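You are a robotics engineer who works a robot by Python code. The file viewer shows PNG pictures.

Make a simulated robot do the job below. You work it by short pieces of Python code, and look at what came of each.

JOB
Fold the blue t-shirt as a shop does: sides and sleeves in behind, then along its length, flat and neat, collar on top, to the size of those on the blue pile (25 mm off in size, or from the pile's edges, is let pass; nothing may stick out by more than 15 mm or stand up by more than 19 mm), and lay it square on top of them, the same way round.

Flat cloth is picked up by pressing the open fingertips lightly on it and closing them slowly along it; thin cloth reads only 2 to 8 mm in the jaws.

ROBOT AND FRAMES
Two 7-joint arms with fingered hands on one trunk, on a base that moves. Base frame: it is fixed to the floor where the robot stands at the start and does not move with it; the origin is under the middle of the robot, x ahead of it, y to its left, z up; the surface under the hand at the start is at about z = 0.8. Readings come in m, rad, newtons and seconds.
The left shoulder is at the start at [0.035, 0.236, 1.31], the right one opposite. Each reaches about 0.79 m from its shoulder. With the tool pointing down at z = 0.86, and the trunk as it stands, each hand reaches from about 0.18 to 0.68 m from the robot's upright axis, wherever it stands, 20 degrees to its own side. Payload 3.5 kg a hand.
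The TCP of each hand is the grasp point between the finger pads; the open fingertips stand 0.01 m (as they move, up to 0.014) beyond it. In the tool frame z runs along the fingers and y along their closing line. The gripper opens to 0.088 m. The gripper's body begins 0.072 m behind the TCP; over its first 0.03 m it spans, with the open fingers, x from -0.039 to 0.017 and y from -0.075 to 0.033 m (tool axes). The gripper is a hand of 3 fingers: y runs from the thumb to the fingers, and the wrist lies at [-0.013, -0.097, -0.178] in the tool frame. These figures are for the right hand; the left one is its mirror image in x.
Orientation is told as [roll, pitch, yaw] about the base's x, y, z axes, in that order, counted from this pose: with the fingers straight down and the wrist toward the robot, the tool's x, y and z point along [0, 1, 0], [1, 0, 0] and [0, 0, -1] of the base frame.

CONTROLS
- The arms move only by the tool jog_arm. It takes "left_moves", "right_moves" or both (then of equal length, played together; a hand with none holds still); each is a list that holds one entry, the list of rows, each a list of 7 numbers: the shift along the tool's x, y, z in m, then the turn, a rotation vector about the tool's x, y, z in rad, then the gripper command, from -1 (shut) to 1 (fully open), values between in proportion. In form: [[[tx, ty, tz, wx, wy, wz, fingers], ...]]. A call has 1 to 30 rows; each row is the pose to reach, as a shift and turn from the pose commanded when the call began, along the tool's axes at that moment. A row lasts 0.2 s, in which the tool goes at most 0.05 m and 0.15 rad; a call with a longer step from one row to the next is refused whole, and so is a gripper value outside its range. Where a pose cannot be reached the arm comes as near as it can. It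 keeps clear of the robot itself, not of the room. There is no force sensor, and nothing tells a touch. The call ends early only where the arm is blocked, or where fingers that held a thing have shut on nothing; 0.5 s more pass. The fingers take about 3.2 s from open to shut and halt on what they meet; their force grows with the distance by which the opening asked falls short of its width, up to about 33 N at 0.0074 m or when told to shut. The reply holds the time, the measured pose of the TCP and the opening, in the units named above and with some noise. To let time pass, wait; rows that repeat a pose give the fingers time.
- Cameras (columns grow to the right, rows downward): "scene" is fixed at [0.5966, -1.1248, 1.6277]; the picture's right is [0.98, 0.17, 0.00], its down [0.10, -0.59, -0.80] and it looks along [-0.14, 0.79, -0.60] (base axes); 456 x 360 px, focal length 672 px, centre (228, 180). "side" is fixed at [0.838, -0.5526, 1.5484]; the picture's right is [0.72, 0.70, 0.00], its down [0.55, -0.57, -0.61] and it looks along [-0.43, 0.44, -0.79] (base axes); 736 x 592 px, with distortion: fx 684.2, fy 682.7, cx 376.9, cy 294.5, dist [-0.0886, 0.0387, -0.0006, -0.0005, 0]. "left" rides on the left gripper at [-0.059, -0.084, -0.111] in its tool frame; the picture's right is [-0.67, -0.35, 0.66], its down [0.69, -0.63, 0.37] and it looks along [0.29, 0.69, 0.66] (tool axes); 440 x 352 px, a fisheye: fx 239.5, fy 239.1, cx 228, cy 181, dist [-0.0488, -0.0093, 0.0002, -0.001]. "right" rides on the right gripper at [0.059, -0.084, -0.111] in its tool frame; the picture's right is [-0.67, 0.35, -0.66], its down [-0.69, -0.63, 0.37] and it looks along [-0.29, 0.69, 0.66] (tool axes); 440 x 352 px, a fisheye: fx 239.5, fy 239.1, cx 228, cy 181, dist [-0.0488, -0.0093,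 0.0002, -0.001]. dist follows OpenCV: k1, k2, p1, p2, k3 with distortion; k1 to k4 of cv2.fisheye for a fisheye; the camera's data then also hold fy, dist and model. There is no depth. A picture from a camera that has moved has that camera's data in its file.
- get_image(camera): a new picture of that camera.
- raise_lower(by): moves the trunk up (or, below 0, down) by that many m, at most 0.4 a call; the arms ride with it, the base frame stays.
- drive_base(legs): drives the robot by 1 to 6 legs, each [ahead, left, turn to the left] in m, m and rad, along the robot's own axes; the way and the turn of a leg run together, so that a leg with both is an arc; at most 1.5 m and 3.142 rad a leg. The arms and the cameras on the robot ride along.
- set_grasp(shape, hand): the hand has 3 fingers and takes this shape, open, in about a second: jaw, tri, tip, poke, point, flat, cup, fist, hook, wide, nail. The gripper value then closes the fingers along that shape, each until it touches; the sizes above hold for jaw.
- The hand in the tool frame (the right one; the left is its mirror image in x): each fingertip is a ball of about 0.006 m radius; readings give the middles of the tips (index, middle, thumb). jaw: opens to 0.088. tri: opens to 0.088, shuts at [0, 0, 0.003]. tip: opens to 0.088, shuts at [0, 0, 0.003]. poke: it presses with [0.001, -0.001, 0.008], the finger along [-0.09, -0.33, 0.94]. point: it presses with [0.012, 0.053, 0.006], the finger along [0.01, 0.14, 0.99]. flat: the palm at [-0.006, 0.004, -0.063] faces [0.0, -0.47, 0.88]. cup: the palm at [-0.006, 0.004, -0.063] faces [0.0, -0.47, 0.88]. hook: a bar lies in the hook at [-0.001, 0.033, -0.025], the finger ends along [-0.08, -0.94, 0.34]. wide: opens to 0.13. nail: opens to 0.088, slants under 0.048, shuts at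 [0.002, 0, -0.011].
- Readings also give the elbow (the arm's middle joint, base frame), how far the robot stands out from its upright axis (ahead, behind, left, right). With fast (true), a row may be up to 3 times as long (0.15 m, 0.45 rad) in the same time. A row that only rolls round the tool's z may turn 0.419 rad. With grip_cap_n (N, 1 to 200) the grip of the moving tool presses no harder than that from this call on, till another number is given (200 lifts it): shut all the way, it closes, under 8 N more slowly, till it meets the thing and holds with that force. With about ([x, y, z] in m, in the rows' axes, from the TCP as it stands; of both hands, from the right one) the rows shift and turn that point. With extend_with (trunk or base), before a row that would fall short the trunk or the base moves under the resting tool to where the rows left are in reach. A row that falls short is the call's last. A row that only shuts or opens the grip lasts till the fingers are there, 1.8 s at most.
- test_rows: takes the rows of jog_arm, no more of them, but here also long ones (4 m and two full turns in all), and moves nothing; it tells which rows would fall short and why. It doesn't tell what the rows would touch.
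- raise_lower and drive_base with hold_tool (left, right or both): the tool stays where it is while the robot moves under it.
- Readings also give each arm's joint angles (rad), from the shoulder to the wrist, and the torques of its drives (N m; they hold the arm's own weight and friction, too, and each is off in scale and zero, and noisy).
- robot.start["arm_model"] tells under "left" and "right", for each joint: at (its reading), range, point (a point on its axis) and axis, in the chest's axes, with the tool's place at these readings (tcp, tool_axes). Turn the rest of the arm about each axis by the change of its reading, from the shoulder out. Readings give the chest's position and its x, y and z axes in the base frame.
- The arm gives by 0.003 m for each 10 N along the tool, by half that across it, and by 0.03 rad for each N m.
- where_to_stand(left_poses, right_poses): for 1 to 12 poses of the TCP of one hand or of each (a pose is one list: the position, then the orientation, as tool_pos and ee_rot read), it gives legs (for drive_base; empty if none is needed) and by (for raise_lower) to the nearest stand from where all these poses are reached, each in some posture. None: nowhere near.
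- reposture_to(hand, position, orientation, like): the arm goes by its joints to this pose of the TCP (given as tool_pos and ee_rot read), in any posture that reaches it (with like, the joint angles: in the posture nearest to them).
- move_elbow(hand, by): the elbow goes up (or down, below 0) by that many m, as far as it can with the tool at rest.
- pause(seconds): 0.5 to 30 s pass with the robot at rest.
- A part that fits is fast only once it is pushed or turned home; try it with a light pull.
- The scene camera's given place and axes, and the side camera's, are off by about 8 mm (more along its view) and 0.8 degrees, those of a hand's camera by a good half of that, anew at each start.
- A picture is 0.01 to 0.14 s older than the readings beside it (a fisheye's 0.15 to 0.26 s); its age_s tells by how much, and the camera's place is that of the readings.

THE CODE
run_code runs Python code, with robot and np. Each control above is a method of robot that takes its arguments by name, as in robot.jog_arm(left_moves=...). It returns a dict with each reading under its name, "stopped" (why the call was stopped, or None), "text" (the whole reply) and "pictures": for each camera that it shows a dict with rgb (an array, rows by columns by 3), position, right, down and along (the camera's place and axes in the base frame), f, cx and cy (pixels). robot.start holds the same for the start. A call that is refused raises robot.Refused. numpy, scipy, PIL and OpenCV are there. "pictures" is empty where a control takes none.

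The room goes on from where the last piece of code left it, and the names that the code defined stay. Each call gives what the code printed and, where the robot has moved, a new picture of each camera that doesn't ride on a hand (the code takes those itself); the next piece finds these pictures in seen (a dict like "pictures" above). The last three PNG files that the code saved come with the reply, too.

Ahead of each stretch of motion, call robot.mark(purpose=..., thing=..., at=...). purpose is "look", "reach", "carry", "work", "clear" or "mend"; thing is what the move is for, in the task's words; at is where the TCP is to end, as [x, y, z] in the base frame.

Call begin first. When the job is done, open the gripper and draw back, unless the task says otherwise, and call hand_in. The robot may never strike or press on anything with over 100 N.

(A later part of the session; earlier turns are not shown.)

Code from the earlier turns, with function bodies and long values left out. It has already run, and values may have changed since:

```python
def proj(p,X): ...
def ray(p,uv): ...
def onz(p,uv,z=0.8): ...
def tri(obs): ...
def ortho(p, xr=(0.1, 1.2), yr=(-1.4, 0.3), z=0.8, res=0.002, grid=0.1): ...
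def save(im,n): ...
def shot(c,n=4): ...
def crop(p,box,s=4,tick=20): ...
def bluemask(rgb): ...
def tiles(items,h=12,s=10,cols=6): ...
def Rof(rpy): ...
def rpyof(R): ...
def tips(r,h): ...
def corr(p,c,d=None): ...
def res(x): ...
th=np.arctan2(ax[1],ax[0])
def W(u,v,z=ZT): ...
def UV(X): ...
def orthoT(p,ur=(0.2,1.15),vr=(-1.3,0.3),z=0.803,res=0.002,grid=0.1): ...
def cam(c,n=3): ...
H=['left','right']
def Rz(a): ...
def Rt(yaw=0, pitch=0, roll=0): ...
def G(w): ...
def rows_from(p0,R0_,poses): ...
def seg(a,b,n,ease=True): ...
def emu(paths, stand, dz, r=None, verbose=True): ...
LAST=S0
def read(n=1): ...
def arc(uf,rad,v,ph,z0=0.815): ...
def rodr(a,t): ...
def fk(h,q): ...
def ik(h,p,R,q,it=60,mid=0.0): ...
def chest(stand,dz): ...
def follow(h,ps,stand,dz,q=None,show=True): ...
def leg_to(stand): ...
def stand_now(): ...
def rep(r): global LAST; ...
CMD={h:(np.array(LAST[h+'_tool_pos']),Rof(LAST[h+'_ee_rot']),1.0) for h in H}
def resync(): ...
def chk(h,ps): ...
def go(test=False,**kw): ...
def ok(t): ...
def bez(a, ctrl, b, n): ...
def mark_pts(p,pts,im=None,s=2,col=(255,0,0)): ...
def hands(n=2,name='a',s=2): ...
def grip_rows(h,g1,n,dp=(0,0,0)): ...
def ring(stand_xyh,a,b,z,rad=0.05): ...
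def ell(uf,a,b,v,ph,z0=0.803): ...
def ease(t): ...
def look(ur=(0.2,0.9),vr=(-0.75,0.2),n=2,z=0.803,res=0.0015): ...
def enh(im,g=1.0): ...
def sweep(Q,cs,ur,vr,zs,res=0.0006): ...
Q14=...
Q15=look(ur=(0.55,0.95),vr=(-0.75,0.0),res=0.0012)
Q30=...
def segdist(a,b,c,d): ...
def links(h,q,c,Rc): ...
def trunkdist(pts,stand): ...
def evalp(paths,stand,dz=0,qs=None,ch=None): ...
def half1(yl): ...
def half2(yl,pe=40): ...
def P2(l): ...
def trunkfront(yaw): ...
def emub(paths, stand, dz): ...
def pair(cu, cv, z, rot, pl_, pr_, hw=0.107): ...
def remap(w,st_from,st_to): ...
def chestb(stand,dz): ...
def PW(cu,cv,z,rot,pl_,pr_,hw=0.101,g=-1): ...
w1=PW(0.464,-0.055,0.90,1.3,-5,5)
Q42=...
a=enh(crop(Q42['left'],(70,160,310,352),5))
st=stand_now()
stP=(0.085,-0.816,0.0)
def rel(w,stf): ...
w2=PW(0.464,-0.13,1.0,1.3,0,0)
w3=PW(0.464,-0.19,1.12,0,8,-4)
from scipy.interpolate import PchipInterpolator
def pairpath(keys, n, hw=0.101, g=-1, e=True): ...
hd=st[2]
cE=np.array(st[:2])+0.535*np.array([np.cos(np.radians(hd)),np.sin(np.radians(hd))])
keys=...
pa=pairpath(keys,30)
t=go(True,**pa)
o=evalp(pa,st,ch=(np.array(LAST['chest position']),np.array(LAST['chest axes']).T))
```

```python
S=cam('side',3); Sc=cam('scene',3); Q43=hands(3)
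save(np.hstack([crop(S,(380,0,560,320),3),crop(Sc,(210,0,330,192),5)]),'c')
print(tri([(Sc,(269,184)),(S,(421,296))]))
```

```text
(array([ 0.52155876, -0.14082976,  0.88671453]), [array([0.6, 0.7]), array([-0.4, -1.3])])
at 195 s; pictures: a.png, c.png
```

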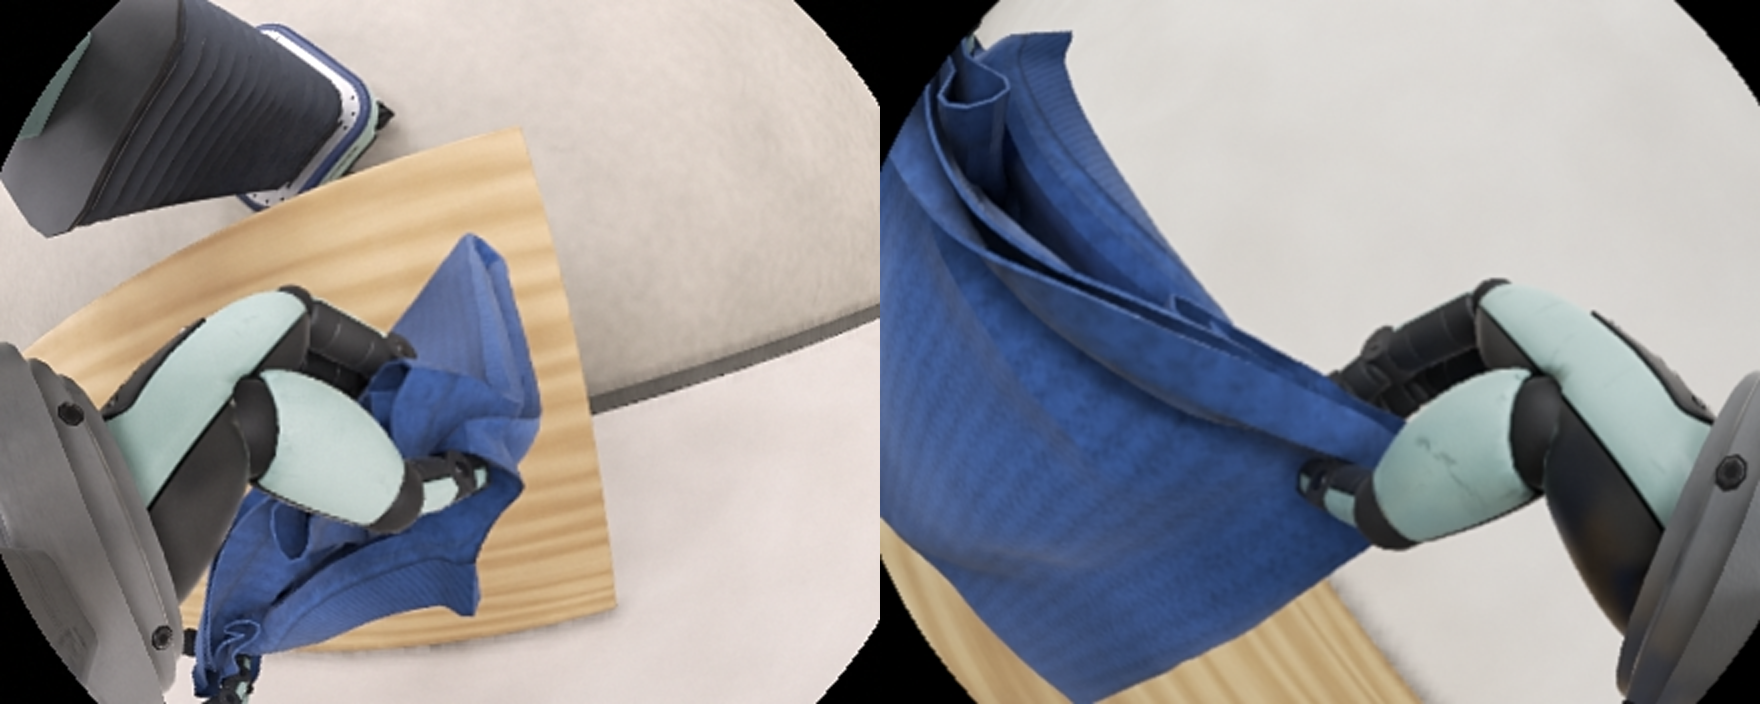

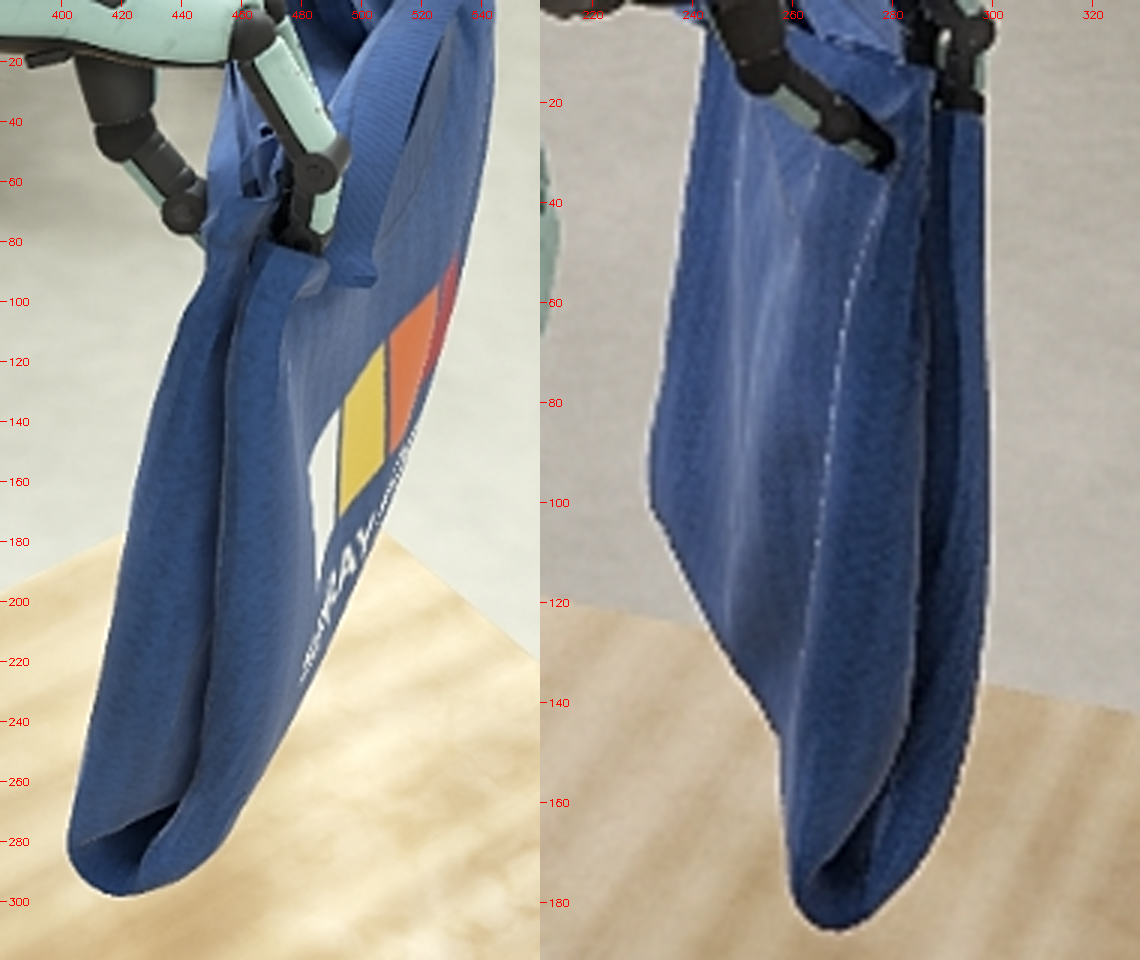

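```python
def toP(X,stf=None):
    stf=stf or stand_now()
    return UV(remap((np.array(X),np.eye(3),0),stf,stP)[0])
Xr=tri([(Sc,(269,184)),(S,(421,296))])[0]
print('right bottom',toP(Xr).round(3))
for z in (0.875,0.885,0.895): print(z,'left bottom',toP(onz(Q43['left'],[(235,117)],z)[0]).round(3),toP(onz(Sc,[(234,103)],z)[0]).round(3))
print(toP(tri([(Q43['left'],(235,117)),(Sc,(233,102))])[0]),tri([(Q43['left'],(235,117)),(Sc,(233,102))])[1])
print({h:toP(CMD[h][0]).round(3) for h in H})
# pile from earlier pictures
ims=[]
for p in (Q14['right'],Q15['right'],Q30['left']):
    ims.append(orthoT(p,(0.5,1.0),(-1.05,-0.6),0.83,0.001))
save(np.hstack(ims),'b')
lay=[(0.62,-0.816,1.175,-90,60,-25),(0.80,-0.816,1.16,-90,78,-35),(0.92,-0.816,1.125,-90,90,-45),(0.87,-0.816,1.08,-90,85,-42),(0.78,-0.816,0.99,-90,75,-35),(0.65,-0.816,0.875,-90,50,-30)]
pl=pairpath(lay,24,e=False)
for stu in (0.085,0.095):
  for dz in (-0.1,-0.15,-0.2,-0.265):
    s_=(stu,-0.816,0); o=evalp(pl,s_,ch=chestb(s_,dz)); print(stu,dz,o[1:])
```

```text
right bottom [ 0.611 -0.948  0.887]
0.875 left bottom [ 0.601 -0.681  0.875] [ 0.611 -0.629  0.875]
0.885 left bottom [ 0.6   -0.68   0.885] [ 0.608 -0.645  0.885]
0.895 left bottom [ 0.599 -0.679  0.895] [ 0.604 -0.662  0.895]
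[ 0.59811494 -0.6781708   0.90705611] [array([0.1, 0.1]), array([-0.1,  0. ])]
{'left': array([ 0.62 , -0.715,  1.175]), 'right': array([ 0.62 , -0.917,  1.175])}
0.085 -0.1 (93, 7, np.float64(0.144), np.float64(0.18), np.float64(0.06))
0.085 -0.15 (120, 0, np.float64(0.142), np.float64(0.197), np.float64(0.06))
0.085 -0.2 (0, 0, np.float64(0.144), np.float64(0.209), np.float64(0.38))
0.085 -0.265 (0, 0, np.float64(0.144), np.float64(0.217), np.float64(0.23))
0.095 -0.1 (101, 0, np.float64(0.144), np.float64(0.18), np.float64(0.06))
0.095 -0.15 (0, 0, np.float64(0.144), np.float64(0.191), np.float64(0.25))
0.095 -0.2 (0, 0, np.float64(0.144), np.float64(0.2), np.float64(0.36))
0.095 -0.265 (0, 0, np.float64(0.144), np.float64(0.209), np.float64(0.2))
at 195 s; pictures: b.png
```

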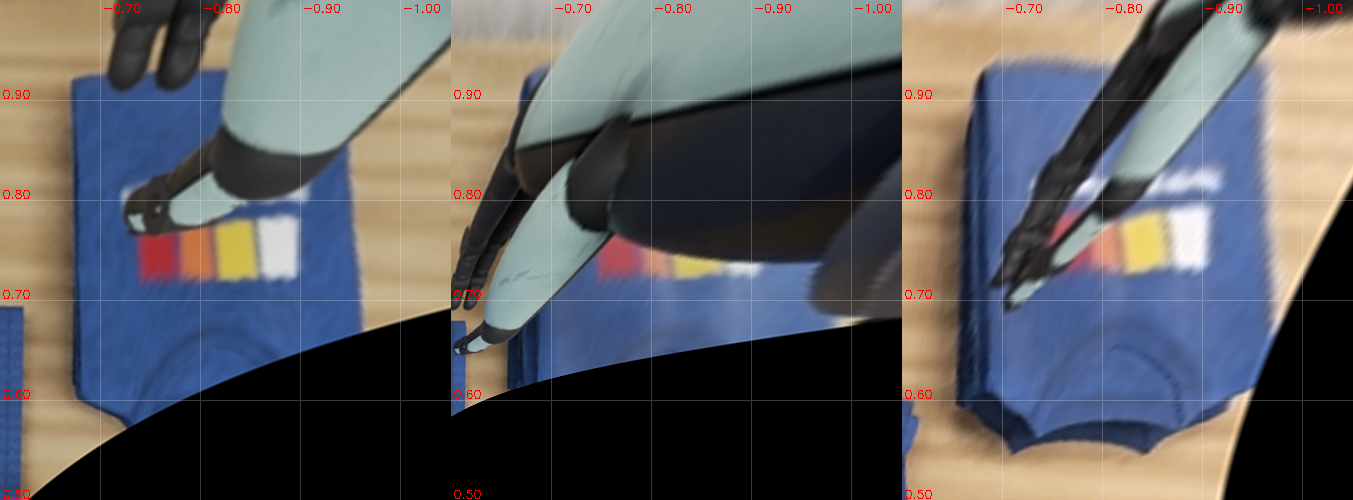

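```python
def legs_via(stands):
    out=[]; bx,by,bh=LAST['robot x, y, heading']
    for s in stands:
        tgt=W(s[0],s[1],0); d=(Rz(-bh)@(tgt-[bx,by,0]))[:2]; a=th+np.radians(s[2])-bh
        if abs(a)<1e-4: out.append([float(d[0]),float(d[1]),0.0])
        else:
            V=np.array([[np.sin(a),-(1-np.cos(a))],[1-np.cos(a),np.sin(a)]])/a; w=np.linalg.solve(V,d); out.append([float(w[0]),float(w[1]),float(a)])
        bx,by,bh=tgt[0],tgt[1],bh+a
    return out
legs=legs_via([(0.045,-0.47,0),(0.085,-0.818,0)]); print(legs)
st0=stand_now()
r=robot.drive_base(legs=legs); rep(r)
for h in H: CMD[h]=remap(CMD[h],st0,stand_now())
for h in H: print(h,((UV(r[h+'_tool_pos'])-UV(CMD[h][0]))*1000).round(1))
Q44=hands(3)
save(np.hstack([orthoT(Q44[c],(0.45,1.05),(-1.1,-0.55),0.83,0.001) for c in H]),'b')
```

```text
[[-0.04805772835992902, -0.2714719828684064, -0.5385568136857719], [0.04000000000000002, -0.3479999999999999, 0.0]]
t 199.0 stopped None stand [ 0.0811 -0.8235 -0.4838] chest [-0.0721, -0.8261, 1.1942] out [0.57, 0.25, 0.41, 0.45]
  left uvz [ 0.6173 -0.7261  1.1743] rpy [  0.   60.  179.4] w 0.0067 q [ 1.62  0.82 -0.92  1.77  2.15 -2.24 -1.11] elb [ 0.42 -0.48  1.25]
  right uvz [ 0.6165 -0.9281  1.1752] rpy [  0.1 -25.1  -0.8] w 0.0087 q [ 1.52  0.93 -0.97  2.08  1.31 -1.95  1.99] elb [ 0.4  -1.21  1.23]
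left [ 0.3  0.9 -0.7]
right [1.3 0.9 0.2]
at 199 s; pictures: scene, side, a.png, b.png
```

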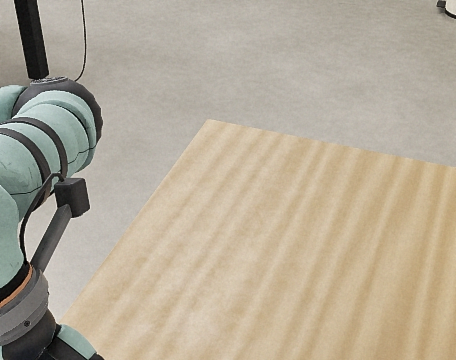

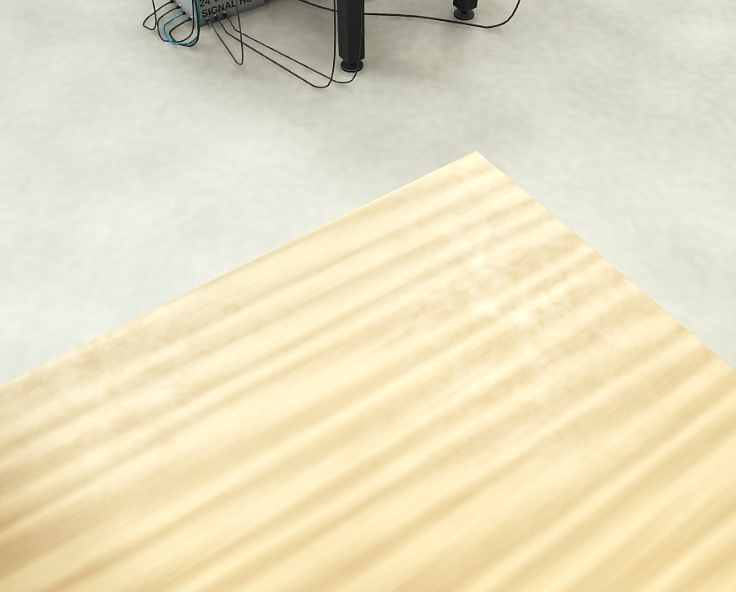

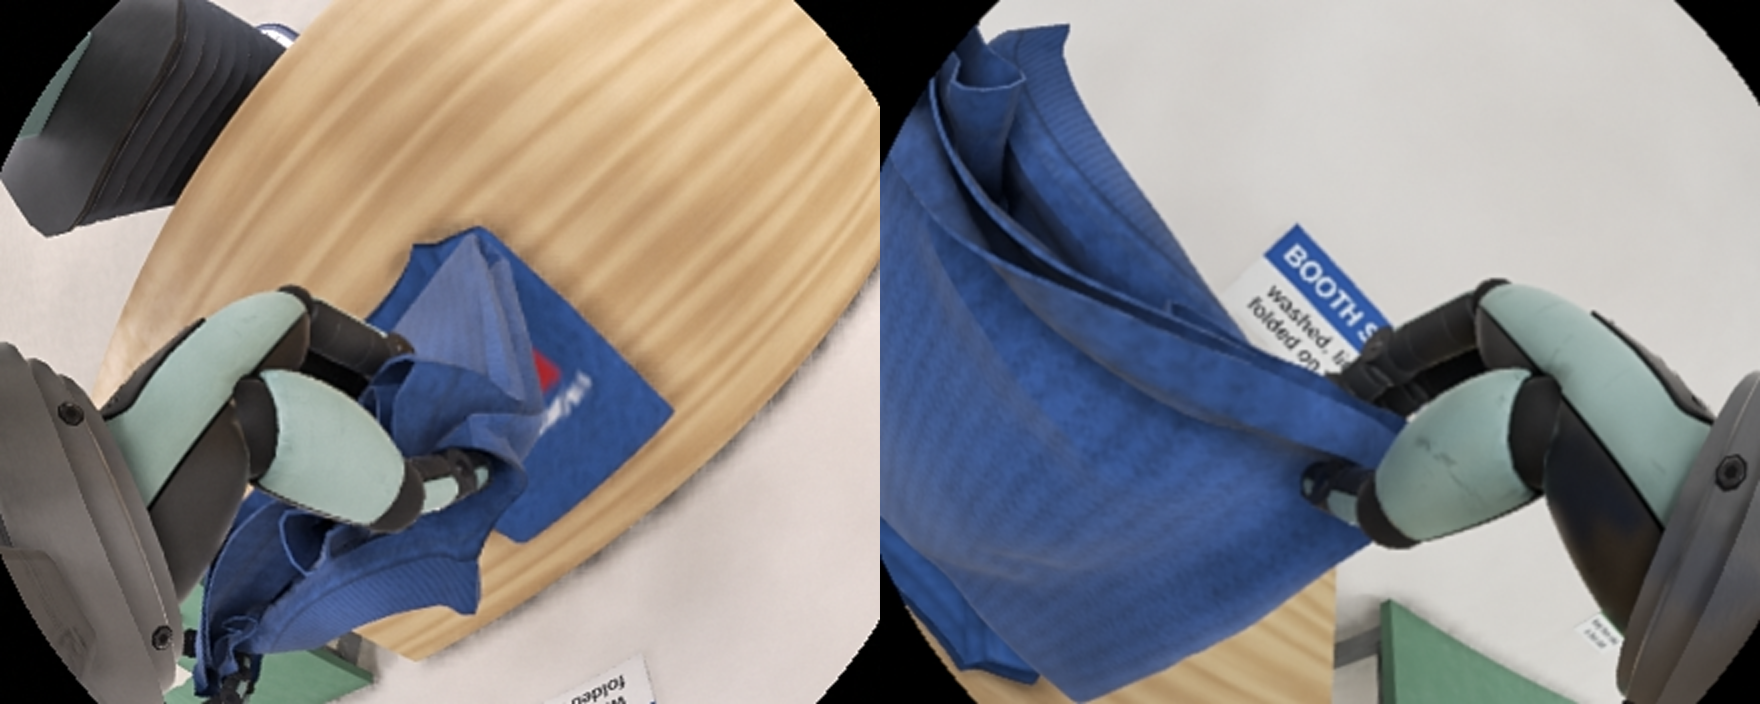

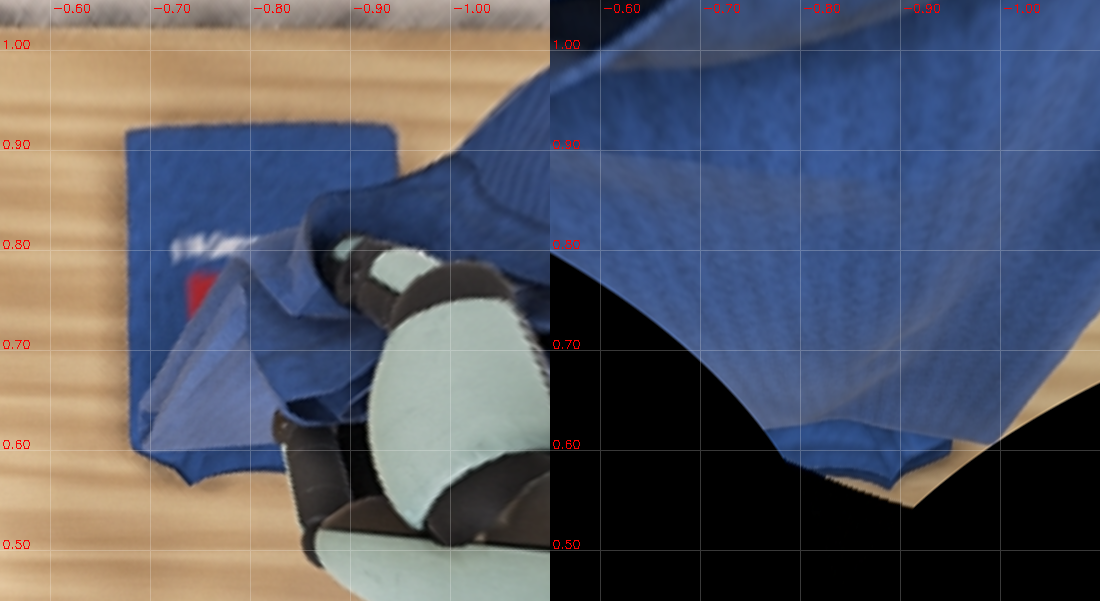

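```python
st=stand_now(); vc=-0.8155
for far,plf,prf in [(0.94,90,-45),(0.94,85,-55),(0.93,85,-50)]:
  lay=[(0.617,-0.827,1.175,-90.5,60,-25),(0.80,vc,1.165,-90,78,-37),(far,vc,1.135,-90,plf,prf),(far-0.02,vc,1.10,-90,plf-3,prf),(0.81,vc,0.985,-90,75,-40),(0.65,vc,0.875,-90,55,-38)]
  pl=pairpath(lay,28,e=False)
  for dz in (-0.2,-0.23,-0.265):
    o=evalp(pl,st,ch=chestb(st,dz)); print(far,plf,prf,dz,o[1:],{h:o[0][h].round(2) for h in H})
lay=[(0.617,-0.827,1.175,-90.5,60,-25),(0.80,vc,1.165,-90,78,-37),(0.94,vc,1.135,-90,90,-45),(0.92,vc,1.10,-90,87,-45),(0.81,vc,0.985,-90,75,-40),(0.65,vc,0.875,-90,55,-38)]
pl=pairpath(lay,28,e=False)
for dz in (-0.2,-0.23,-0.265): t=emub(pl,st,dz)
```

```text
0.94 90 -45 -0.2 (157, 0, np.float64(0.144), np.float64(0.198), np.float64(0.06)) {'left': array([ 1.8 ,  0.02, -0.17,  0.06,  0.92, -1.86, -2.12]), 'right': array([ 1.  ,  0.73, -1.01,  2.09,  0.28, -1.72,  1.91])}
0.94 90 -45 -0.23 (168, 0, np.float64(0.144), np.float64(0.204), np.float64(0.08)) {'left': array([ 1.9 ,  0.04, -0.04,  0.08,  0.89, -2.01, -2.04]), 'right': array([ 1.06,  0.75, -0.95,  2.18,  0.4 , -1.84,  1.9 ])}
0.94 90 -45 -0.265 (177, 0, np.float64(0.144), np.float64(0.208), np.float64(0.08)) {'left': array([ 2.04,  0.08, -0.03,  0.08,  0.98, -2.18, -1.95]), 'right': array([ 1.15,  0.77, -0.88,  2.27,  0.56, -2.  ,  1.91])}
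0.94 85 -55 -0.2 (157, 0, np.float64(0.147), np.float64(0.196), np.float64(0.06)) {'left': array([ 1.8 ,  0.02, -0.15,  0.06,  0.9 , -1.86, -2.12]), 'right': array([ 0.96,  0.71, -0.97,  2.09,  0.26, -1.71,  1.86])}
0.94 85 -55 -0.23 (27, 0, np.float64(0.147), np.float64(0.203), np.float64(0.33)) {'left': array([ 1.35,  0.75, -0.83,  1.89,  1.84, -2.23, -1.12]), 'right': array([ 1.03,  0.73, -0.91,  2.18,  0.38, -1.83,  1.86])}
0.94 85 -55 -0.265 (26, 0, np.float64(0.147), np.float64(0.208), np.float64(0.24)) {'left': array([ 1.45,  0.78, -0.77,  1.94,  2.04, -2.41, -0.96]), 'right': array([ 1.12,  0.75, -0.84,  2.27,  0.54, -1.99,  1.87])}
0.93 85 -50 -0.2 (157, 0, np.float64(0.147), np.float64(0.197), np.float64(0.06)) {'left': array([ 1.8 ,  0.02, -0.15,  0.06,  0.89, -1.86, -2.12]), 'right': array([ 0.97,  0.72, -0.99,  2.09,  0.27, -1.71,  1.88])}
0.93 85 -50 -0.23 (167, 0, np.float64(0.147), np.float64(0.203), np.float64(0.06)) {'left': array([ 1.91,  0.04, -0.1 ,  0.06,  0.94, -2.  , -2.05]), 'right': array([ 1.04,  0.74, -0.93,  2.18,  0.39, -1.84,  1.88])}
0.93 85 -50 -0.265 (177, 0, np.float64(0.147), np.float64(0.208), np.float64(0.08)) {'left': array([ 2.04,  0.08, -0.03,  0.08,  0.98, -2.18, -1.95]), 'right': array([ 1.14,  0.76, -0.86,  2.27,  0.55, -2.  ,  1.89])}
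(np.float64(0.08111766234866466), np.float64(-0.8234702513479695), np.float64(-0.4837589414478862)) -0.2 left hand would fall short: row 11, 12, 13, 14 (row 11: the arm is stretched; short by 0.008 m and 0.017 rad; another posture of the arm reaches the last pose; with extend_with the robot looks for a place from which the rows are in reach)
(np.float64(0.08111766234866466), np.float64(-0.8234702513479695), np.float64(-0.4837589414478862)) -0.23 left hand would fall short: row 11, 12, 13 (row 11: the arm is stretched; short by 0.004 m and 0.0 rad; another posture of the arm reaches the last pose; with extend_with the robot looks for a place from which the rows are in reach)
(np.float64(0.08111766234866466), np.float64(-0.8234702513479695), np.float64(-0.4837589414478862)) -0.265 left hand would fall short: row 11, 12, 13 (row 11: the arm is stretched; short by 0.006 m and 0.0 rad; another posture of the arm reaches the last pose; with extend_with the robot looks for a place from which the rows are in reach)
at 199 s; pictures: scene, side
```

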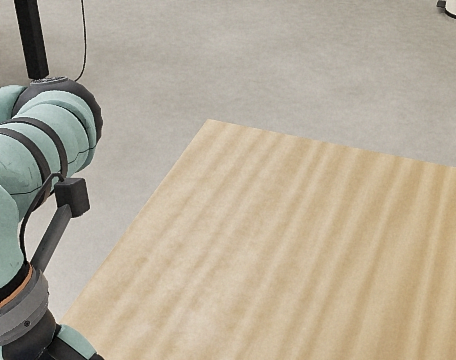

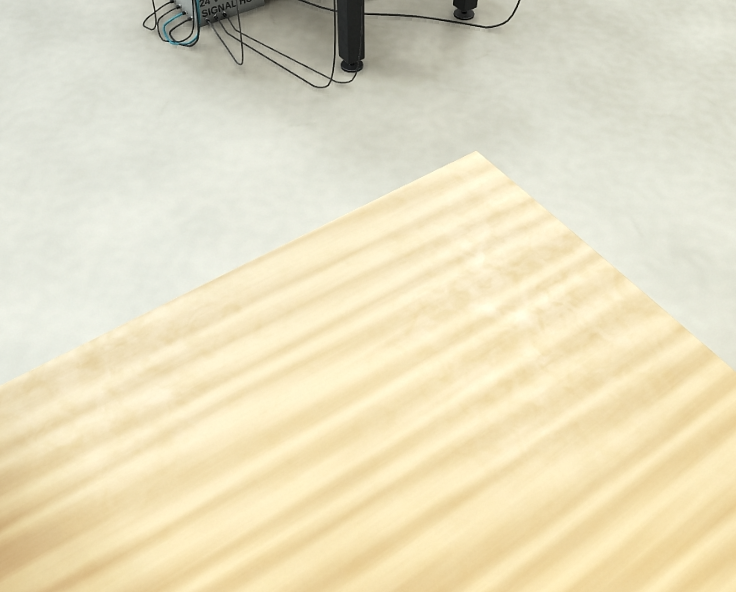

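```python
for far,plf,prf in [(0.93,95,-50),(0.93,102,-50),(0.935,105,-50),(0.925,95,-50)]:
  lay=[(0.617,-0.827,1.175,-90.5,60,-25),(0.80,vc,1.165,-90,82,-38),(far,vc,1.135,-90,plf,prf),(far-0.015,vc,1.10,-90,plf-4,prf),(0.81,vc,0.985,-90,78,-42),(0.65,vc,0.875,-90,55,-38)]
  pl=pairpath(lay,28,e=False)
  for dz in (-0.21,-0.235):
    o=evalp(pl,st,ch=chestb(st,dz)); print(far,plf,prf,dz,o[1:],{h:o[0][h].round(2) for h in H})
    t=emub(pl,st,dz)
```

```text
0.93 95 -50 -0.21 (0, 0, np.float64(0.144), np.float64(0.199), np.float64(0.39)) {'left': array([ 1.25,  0.69, -0.79,  1.84,  1.75, -2.24, -1.18]), 'right': array([ 0.99,  0.72, -0.96,  2.12,  0.3 , -1.75,  1.87])}
(np.float64(0.08111766234866466), np.float64(-0.8234702513479695), np.float64(-0.4837589414478862)) -0.21 every row is in reach
0.93 95 -50 -0.235 (0, 0, np.float64(0.144), np.float64(0.204), np.float64(0.32)) {'left': array([ 1.34,  0.73, -0.79,  1.89,  1.88, -2.31, -1.08]), 'right': array([ 1.05,  0.74, -0.91,  2.2 ,  0.41, -1.86,  1.87])}
(np.float64(0.08111766234866466), np.float64(-0.8234702513479695), np.float64(-0.4837589414478862)) -0.235 every row is in reach
0.93 102 -50 -0.21 (0, 0, np.float64(0.139), np.float64(0.199), np.float64(0.39)) {'left': array([ 1.25,  0.69, -0.79,  1.84,  1.75, -2.24, -1.18]), 'right': array([ 0.99,  0.72, -0.96,  2.12,  0.3 , -1.75,  1.87])}
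(np.float64(0.08111766234866466), np.float64(-0.8234702513479695), np.float64(-0.4837589414478862)) -0.21 every row is in reach
0.93 102 -50 -0.235 (0, 0, np.float64(0.139), np.float64(0.204), np.float64(0.32)) {'left': array([ 1.34,  0.73, -0.79,  1.89,  1.88, -2.31, -1.08]), 'right': array([ 1.05,  0.74, -0.91,  2.2 ,  0.41, -1.86,  1.87])}
(np.float64(0.08111766234866466), np.float64(-0.8234702513479695), np.float64(-0.4837589414478862)) -0.235 every row is in reach
0.935 105 -50 -0.21 (0, 0, np.float64(0.137), np.float64(0.199), np.float64(0.39)) {'left': array([ 1.24,  0.68, -0.78,  1.84,  1.75, -2.25, -1.18]), 'right': array([ 0.99,  0.72, -0.96,  2.12,  0.3 , -1.75,  1.87])}
(np.float64(0.08111766234866466), np.float64(-0.8234702513479695), np.float64(-0.4837589414478862)) -0.21 every row is in reach
0.935 105 -50 -0.235 (0, 0, np.float64(0.137), np.float64(0.204), np.float64(0.32)) {'left': array([ 1.34,  0.73, -0.78,  1.89,  1.88, -2.32, -1.08]), 'right': array([ 1.05,  0.74, -0.91,  2.2 ,  0.41, -1.86,  1.87])}
(np.float64(0.08111766234866466), np.float64(-0.8234702513479695), np.float64(-0.4837589414478862)) -0.235 every row is in reach
0.925 95 -50 -0.21 (0, 0, np.float64(0.144), np.float64(0.199), np.float64(0.39)) {'left': array([ 1.25,  0.69, -0.79,  1.84,  1.75, -2.24, -1.18]), 'right': array([ 0.99,  0.72, -0.96,  2.12,  0.3 , -1.75,  1.87])}
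(np.float64(0.08111766234866466), np.float64(-0.8234702513479695), np.float64(-0.4837589414478862)) -0.21 every row is in reach
0.925 95 -50 -0.235 (0, 0, np.float64(0.144), np.float64(0.204), np.float64(0.32)) {'left': array([ 1.34,  0.74, -0.79,  1.89,  1.87, -2.31, -1.09]), 'right': array([ 1.05,  0.74, -0.91,  2.2 ,  0.41, -1.86,  1.87])}
(np.float64(0.08111766234866466), np.float64(-0.8234702513479695), np.float64(-0.4837589414478862)) -0.235 every row is in reach
at 199 s; pictures: scene, side
```

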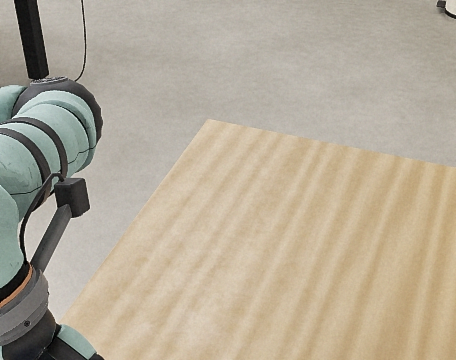

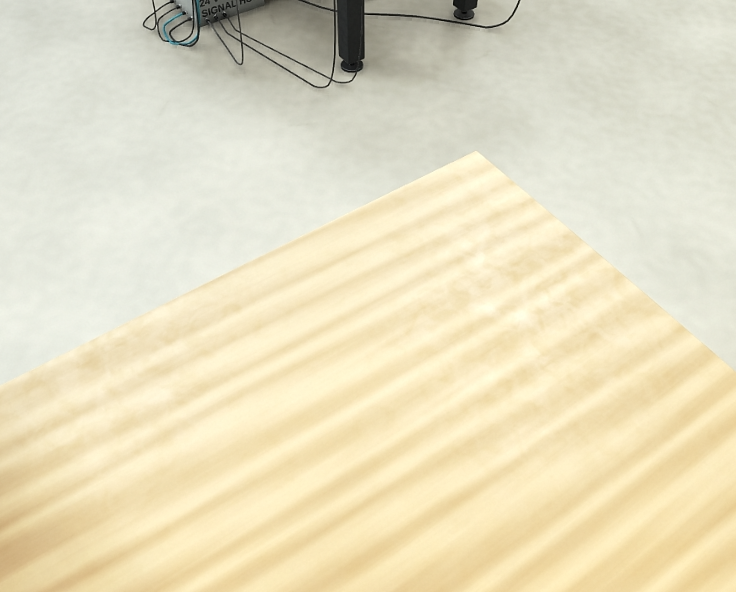

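```python
r=robot.raise_lower(by=-0.12,hold_tool='both'); rep(r)
for h in H: print(h,((UV(r[h+'_tool_pos'])-UV(CMD[h][0]))*1000).round(1))
if not r['stopped']:
    for h in H: CMD[h]=(np.array(r[h+'_tool_pos']),Rof(r[h+'_ee_rot']),-1)
    cL,cR=UV(CMD['left'][0]),UV(CMD['right'][0]); c=(cL+cR)/2
    keys=[(c[0],c[1],c[2],-90.5,60,-25),(0.78,-0.818,1.17,-90,78,-38),(0.925,vc,1.142,-90,95,-50)]
    pa=pairpath(keys,16)
    t=go(True,**pa)
    if ok(t):
        r=go(**pa)
Q45=hands(3)
save(np.hstack([orthoT(Q45[c],(0.45,1.05),(-1.1,-0.55),0.835,0.001) for c in H]),'b')
```

```text
t 201.8 stopped None stand [ 0.0812 -0.8233 -0.4838] chest [-0.0282, -0.8334, 1.0688] out [0.57, 0.25, 0.41, 0.44]
  left uvz [ 0.6159 -0.7245  1.1754] rpy [1.000e-01 6.010e+01 1.795e+02] w 0.0067 q [ 2.14  0.94 -1.    1.66  2.58 -2.41 -0.99] elb [ 0.44 -0.49  1.22]
  right uvz [ 0.6156 -0.9265  1.1764] rpy [  0.  -25.2  -0.8] w 0.0087 q [ 1.96  1.01 -0.85  2.01  1.77 -2.21  2.04] elb [ 0.43 -1.2   1.18]
left [-1.   2.5  0.4]
right [0.4 2.5 1.4]
{'left': (np.float64(0.0241), 0.048), 'right': (np.float64(0.0242), 0.034)} every row is in reach
t 206.6 stopped None stand [ 0.0812 -0.8233 -0.4838] chest [-0.0255, -0.8339, 1.0666] out [0.87, 0.25, 0.3, 0.32]
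  left uvz [ 0.9286 -0.7146  1.1407] rpy [178.3  85.3  -1.7] w 0.0064 q [ 1.94  0.4  -0.76  0.5   1.02 -1.22 -2.28] elb [ 0.48 -0.62  1.14]
  right uvz [ 0.9255 -0.9168  1.1409] rpy [ -0.4 -49.9   0.2] w 0.0087 q [ 1.84  0.51 -0.95  0.8   0.46 -0.84  1.28] elb [ 0.48 -1.07  1.11]
   left meas-cmd mm [ 3.6 -0.1 -1.3] rot 0.006 tips [[0.9321, -0.7084, 1.1327], [0.931, -0.7238, 1.1307], [0.9304, -0.7127, 1.1492]]
   right meas-cmd mm [ 0.5 -0.3 -1.1] rot 0.005 tips [[0.9348, -0.9113, 1.1465], [0.9376, -0.9263, 1.1488], [0.9228, -0.9215, 1.1376]]
at 207 s; pictures: scene, side, a.png, b.png
```

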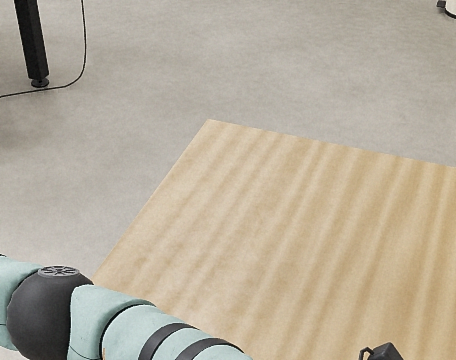

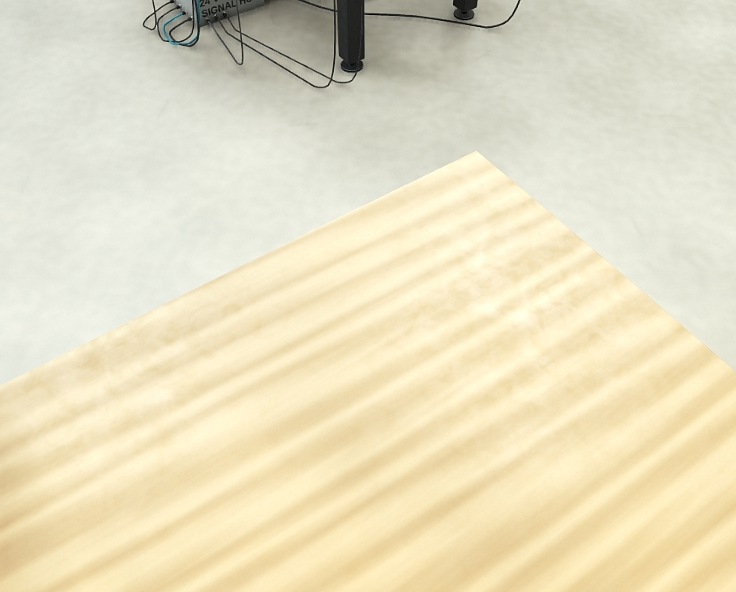

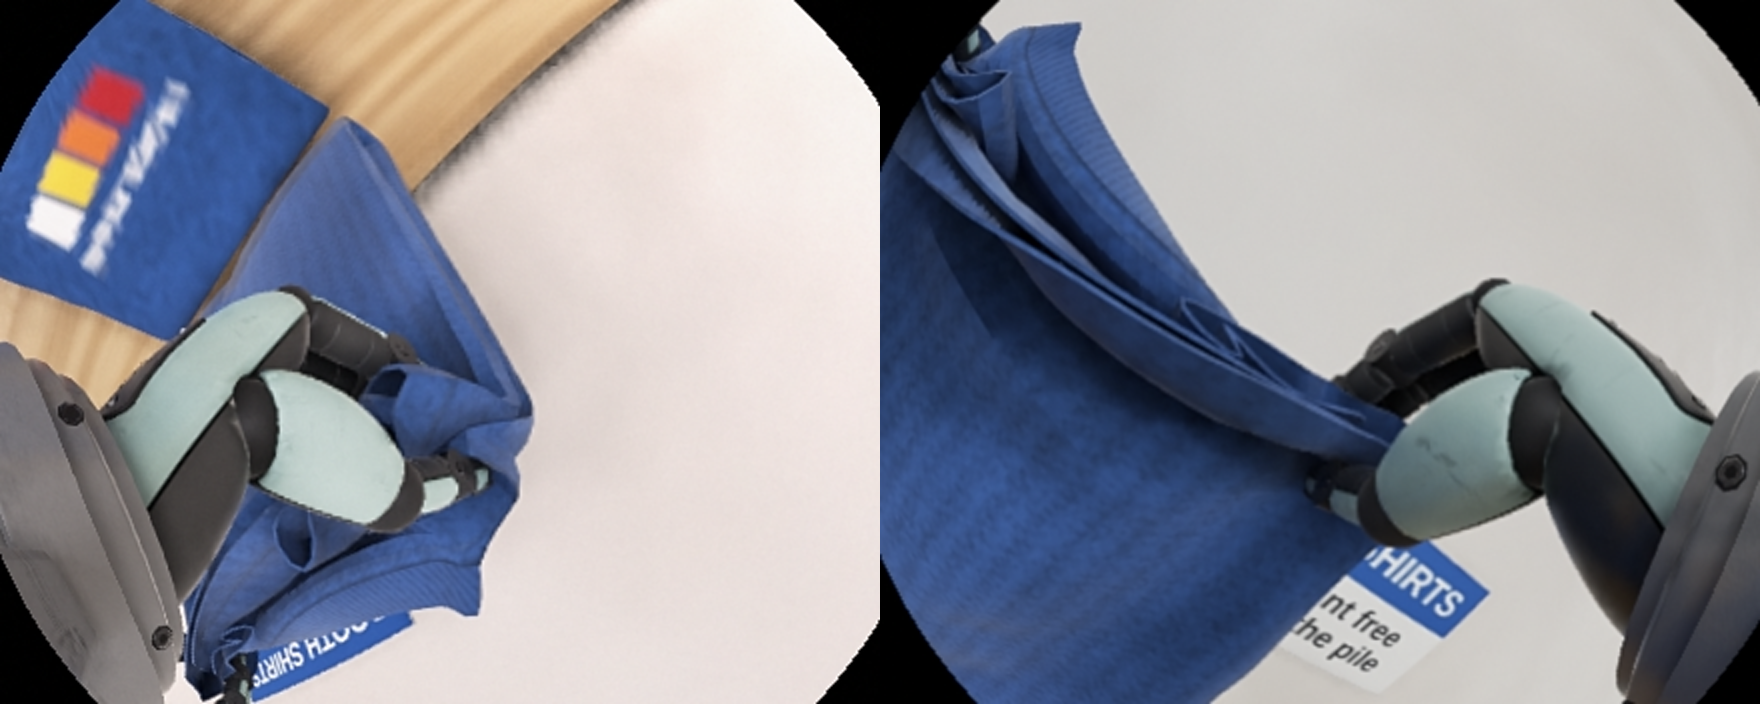

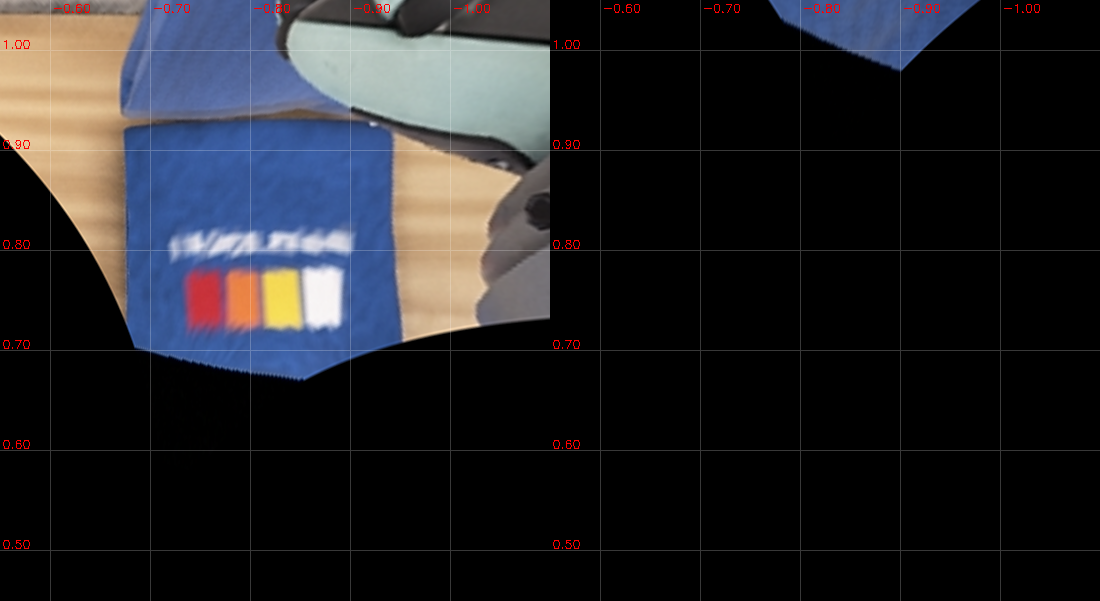

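```python
vc=-0.8165
keys=[(0.925,-0.8155,1.142,-90,95,-50),(0.913,vc,1.118,-90,93,-50),(0.89,vc,1.092,-90,90,-50),(0.83,vc,1.042,-90,84,-48),(0.75,vc,0.972,-90,74,-46),(0.675,vc,0.90,-90,63,-45)]
pa=pairpath(keys,24)
t=go(True,**pa)
if ok(t):
    r=go(**pa)
Q46=hands(3)
save(np.hstack([orthoT(Q46[c],(0.45,1.05),(-1.1,-0.55),0.845,0.001) for c in H]),'b')
```

```text
{'left': (np.float64(0.0182), 0.03), 'right': (np.float64(0.0182), 0.01)} every row is in reach
t 213.0 stopped None stand [ 0.0812 -0.8233 -0.4838] chest [-0.0271, -0.8335, 1.0671] out [0.62, 0.25, 0.42, 0.44]
  left uvz [ 0.6759 -0.7159  0.8986] rpy [   0.2   63.2 -179.9] w 0.0046 q [ 1.33  0.75 -0.84  1.87  1.64 -2.13 -1.22] elb [ 0.45 -0.47  0.99]
  right uvz [ 0.6748 -0.9182  0.8988] rpy [  0.  -45.2   0.1] w 0.0087 q [ 1.05  0.74 -0.97  2.1   0.21 -1.7   1.87] elb [ 0.4  -1.2   0.92]
   left meas-cmd mm [ 0.9 -0.4 -1.4] rot 0.004 tips [[0.6755, -0.7042, 0.8912], [0.674, -0.7249, 0.8886], [0.6816, -0.7122, 0.9048]]
   right meas-cmd mm [-0.2 -0.7 -1.2] rot 0.004 tips [[0.6845, -0.9126, 0.9036], [0.6875, -0.9276, 0.9056], [0.6718, -0.9229, 0.8957]]
at 213 s; pictures: scene, side, a.png, b.png
```

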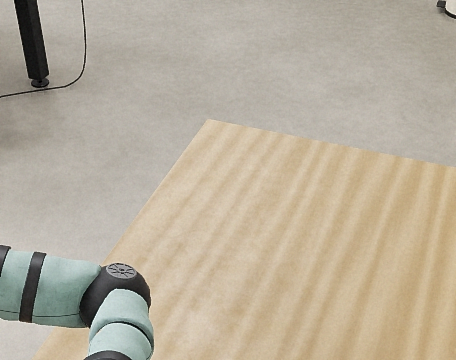

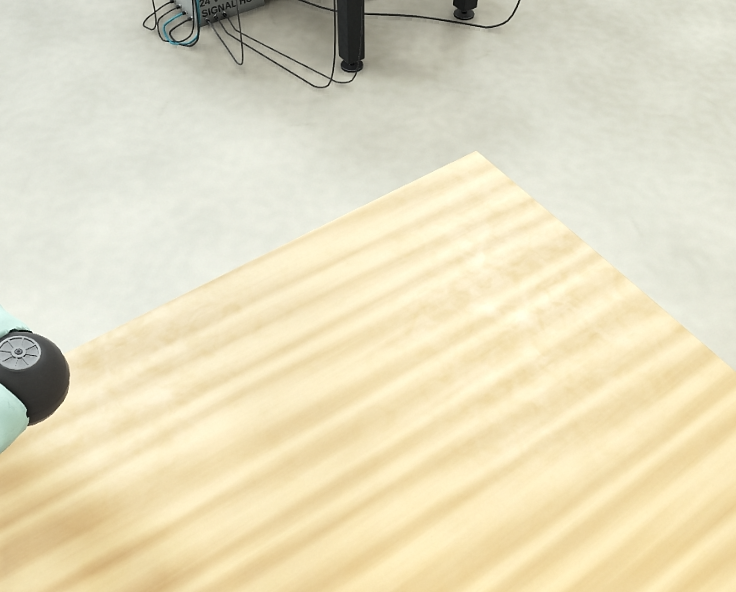

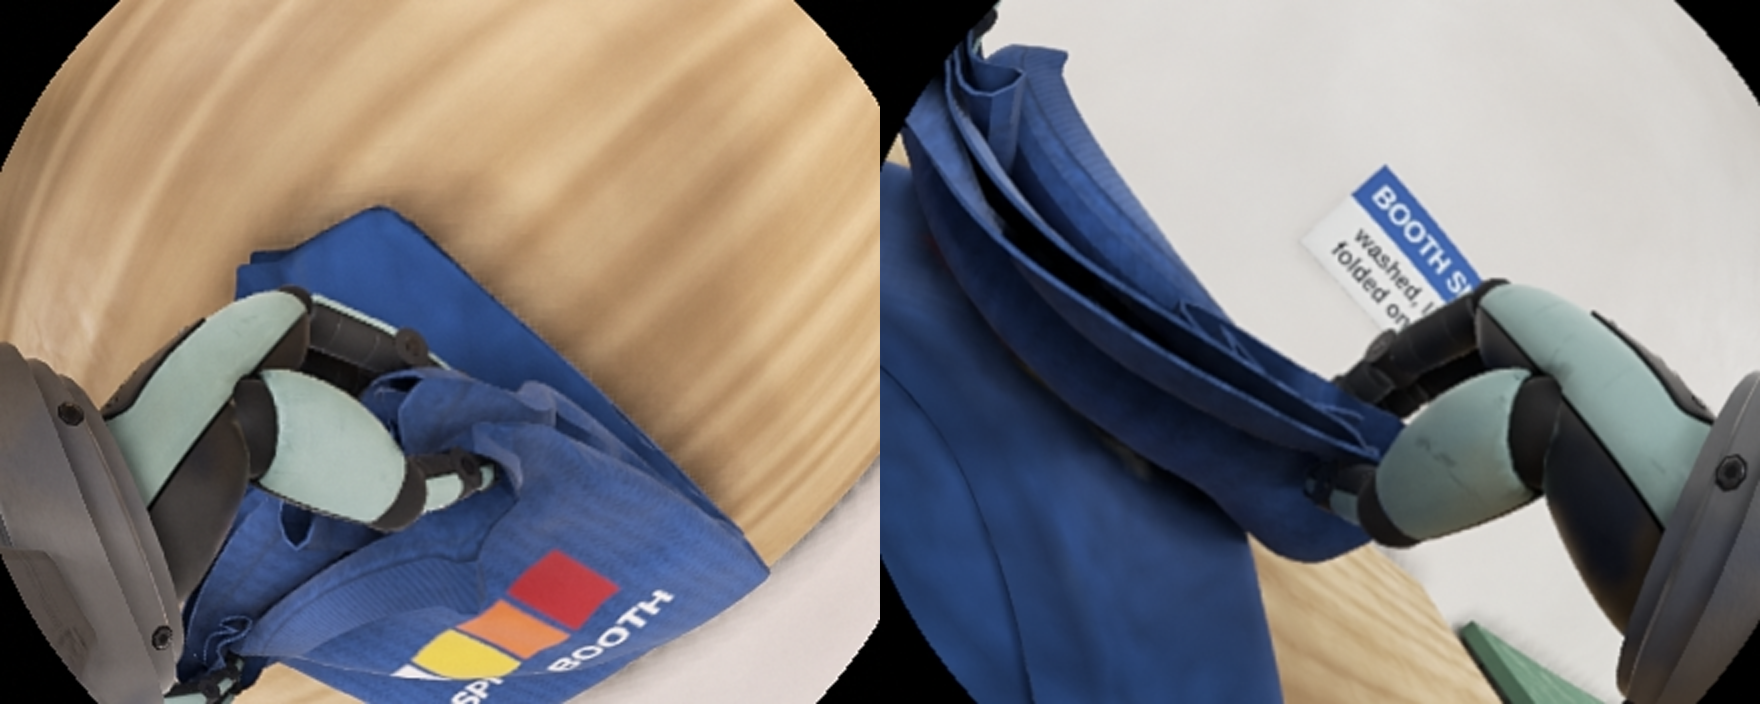

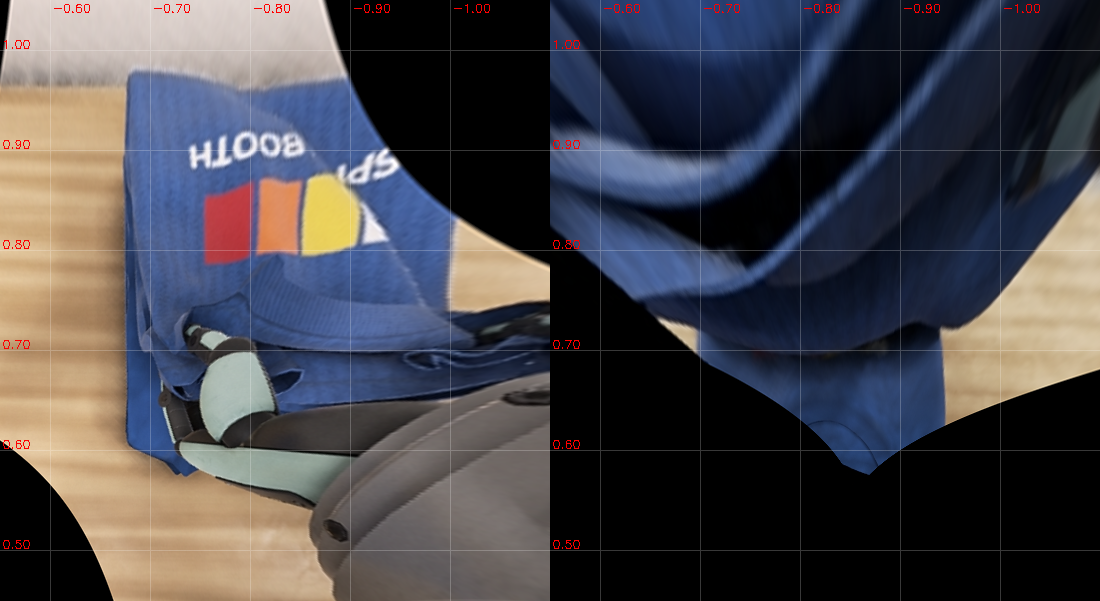

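```python
p=Q46['left']; print(UV(p['position']),UV(Q46['right']['position']))
save(crop(p,(170,170,400,352),5),'a')
save(crop(Q45['left'],(0,0,200,190),5),'b')
for z in (0.85,0.86,0.87): print(z,UV(onz(p,[(384,286),(368,262),(330,318),(295,340)],z)).round(3).tolist())
```

```text
[ 0.61391992 -0.65053892  1.0256873 ] [ 0.53809129 -0.85925445  0.91975984]
0.85 [[0.962, -0.678, 0.85], [0.872, -0.672, 0.85], [0.939, -0.772, 0.85], [0.946, -0.846, 0.85]]
0.86 [[0.943, -0.676, 0.86], [0.857, -0.671, 0.86], [0.921, -0.765, 0.86], [0.927, -0.835, 0.86]]
0.87 [[0.923, -0.675, 0.87], [0.843, -0.67, 0.87], [0.902, -0.758, 0.87], [0.908, -0.824, 0.87]]
at 213 s; pictures: a.png, b.png
```

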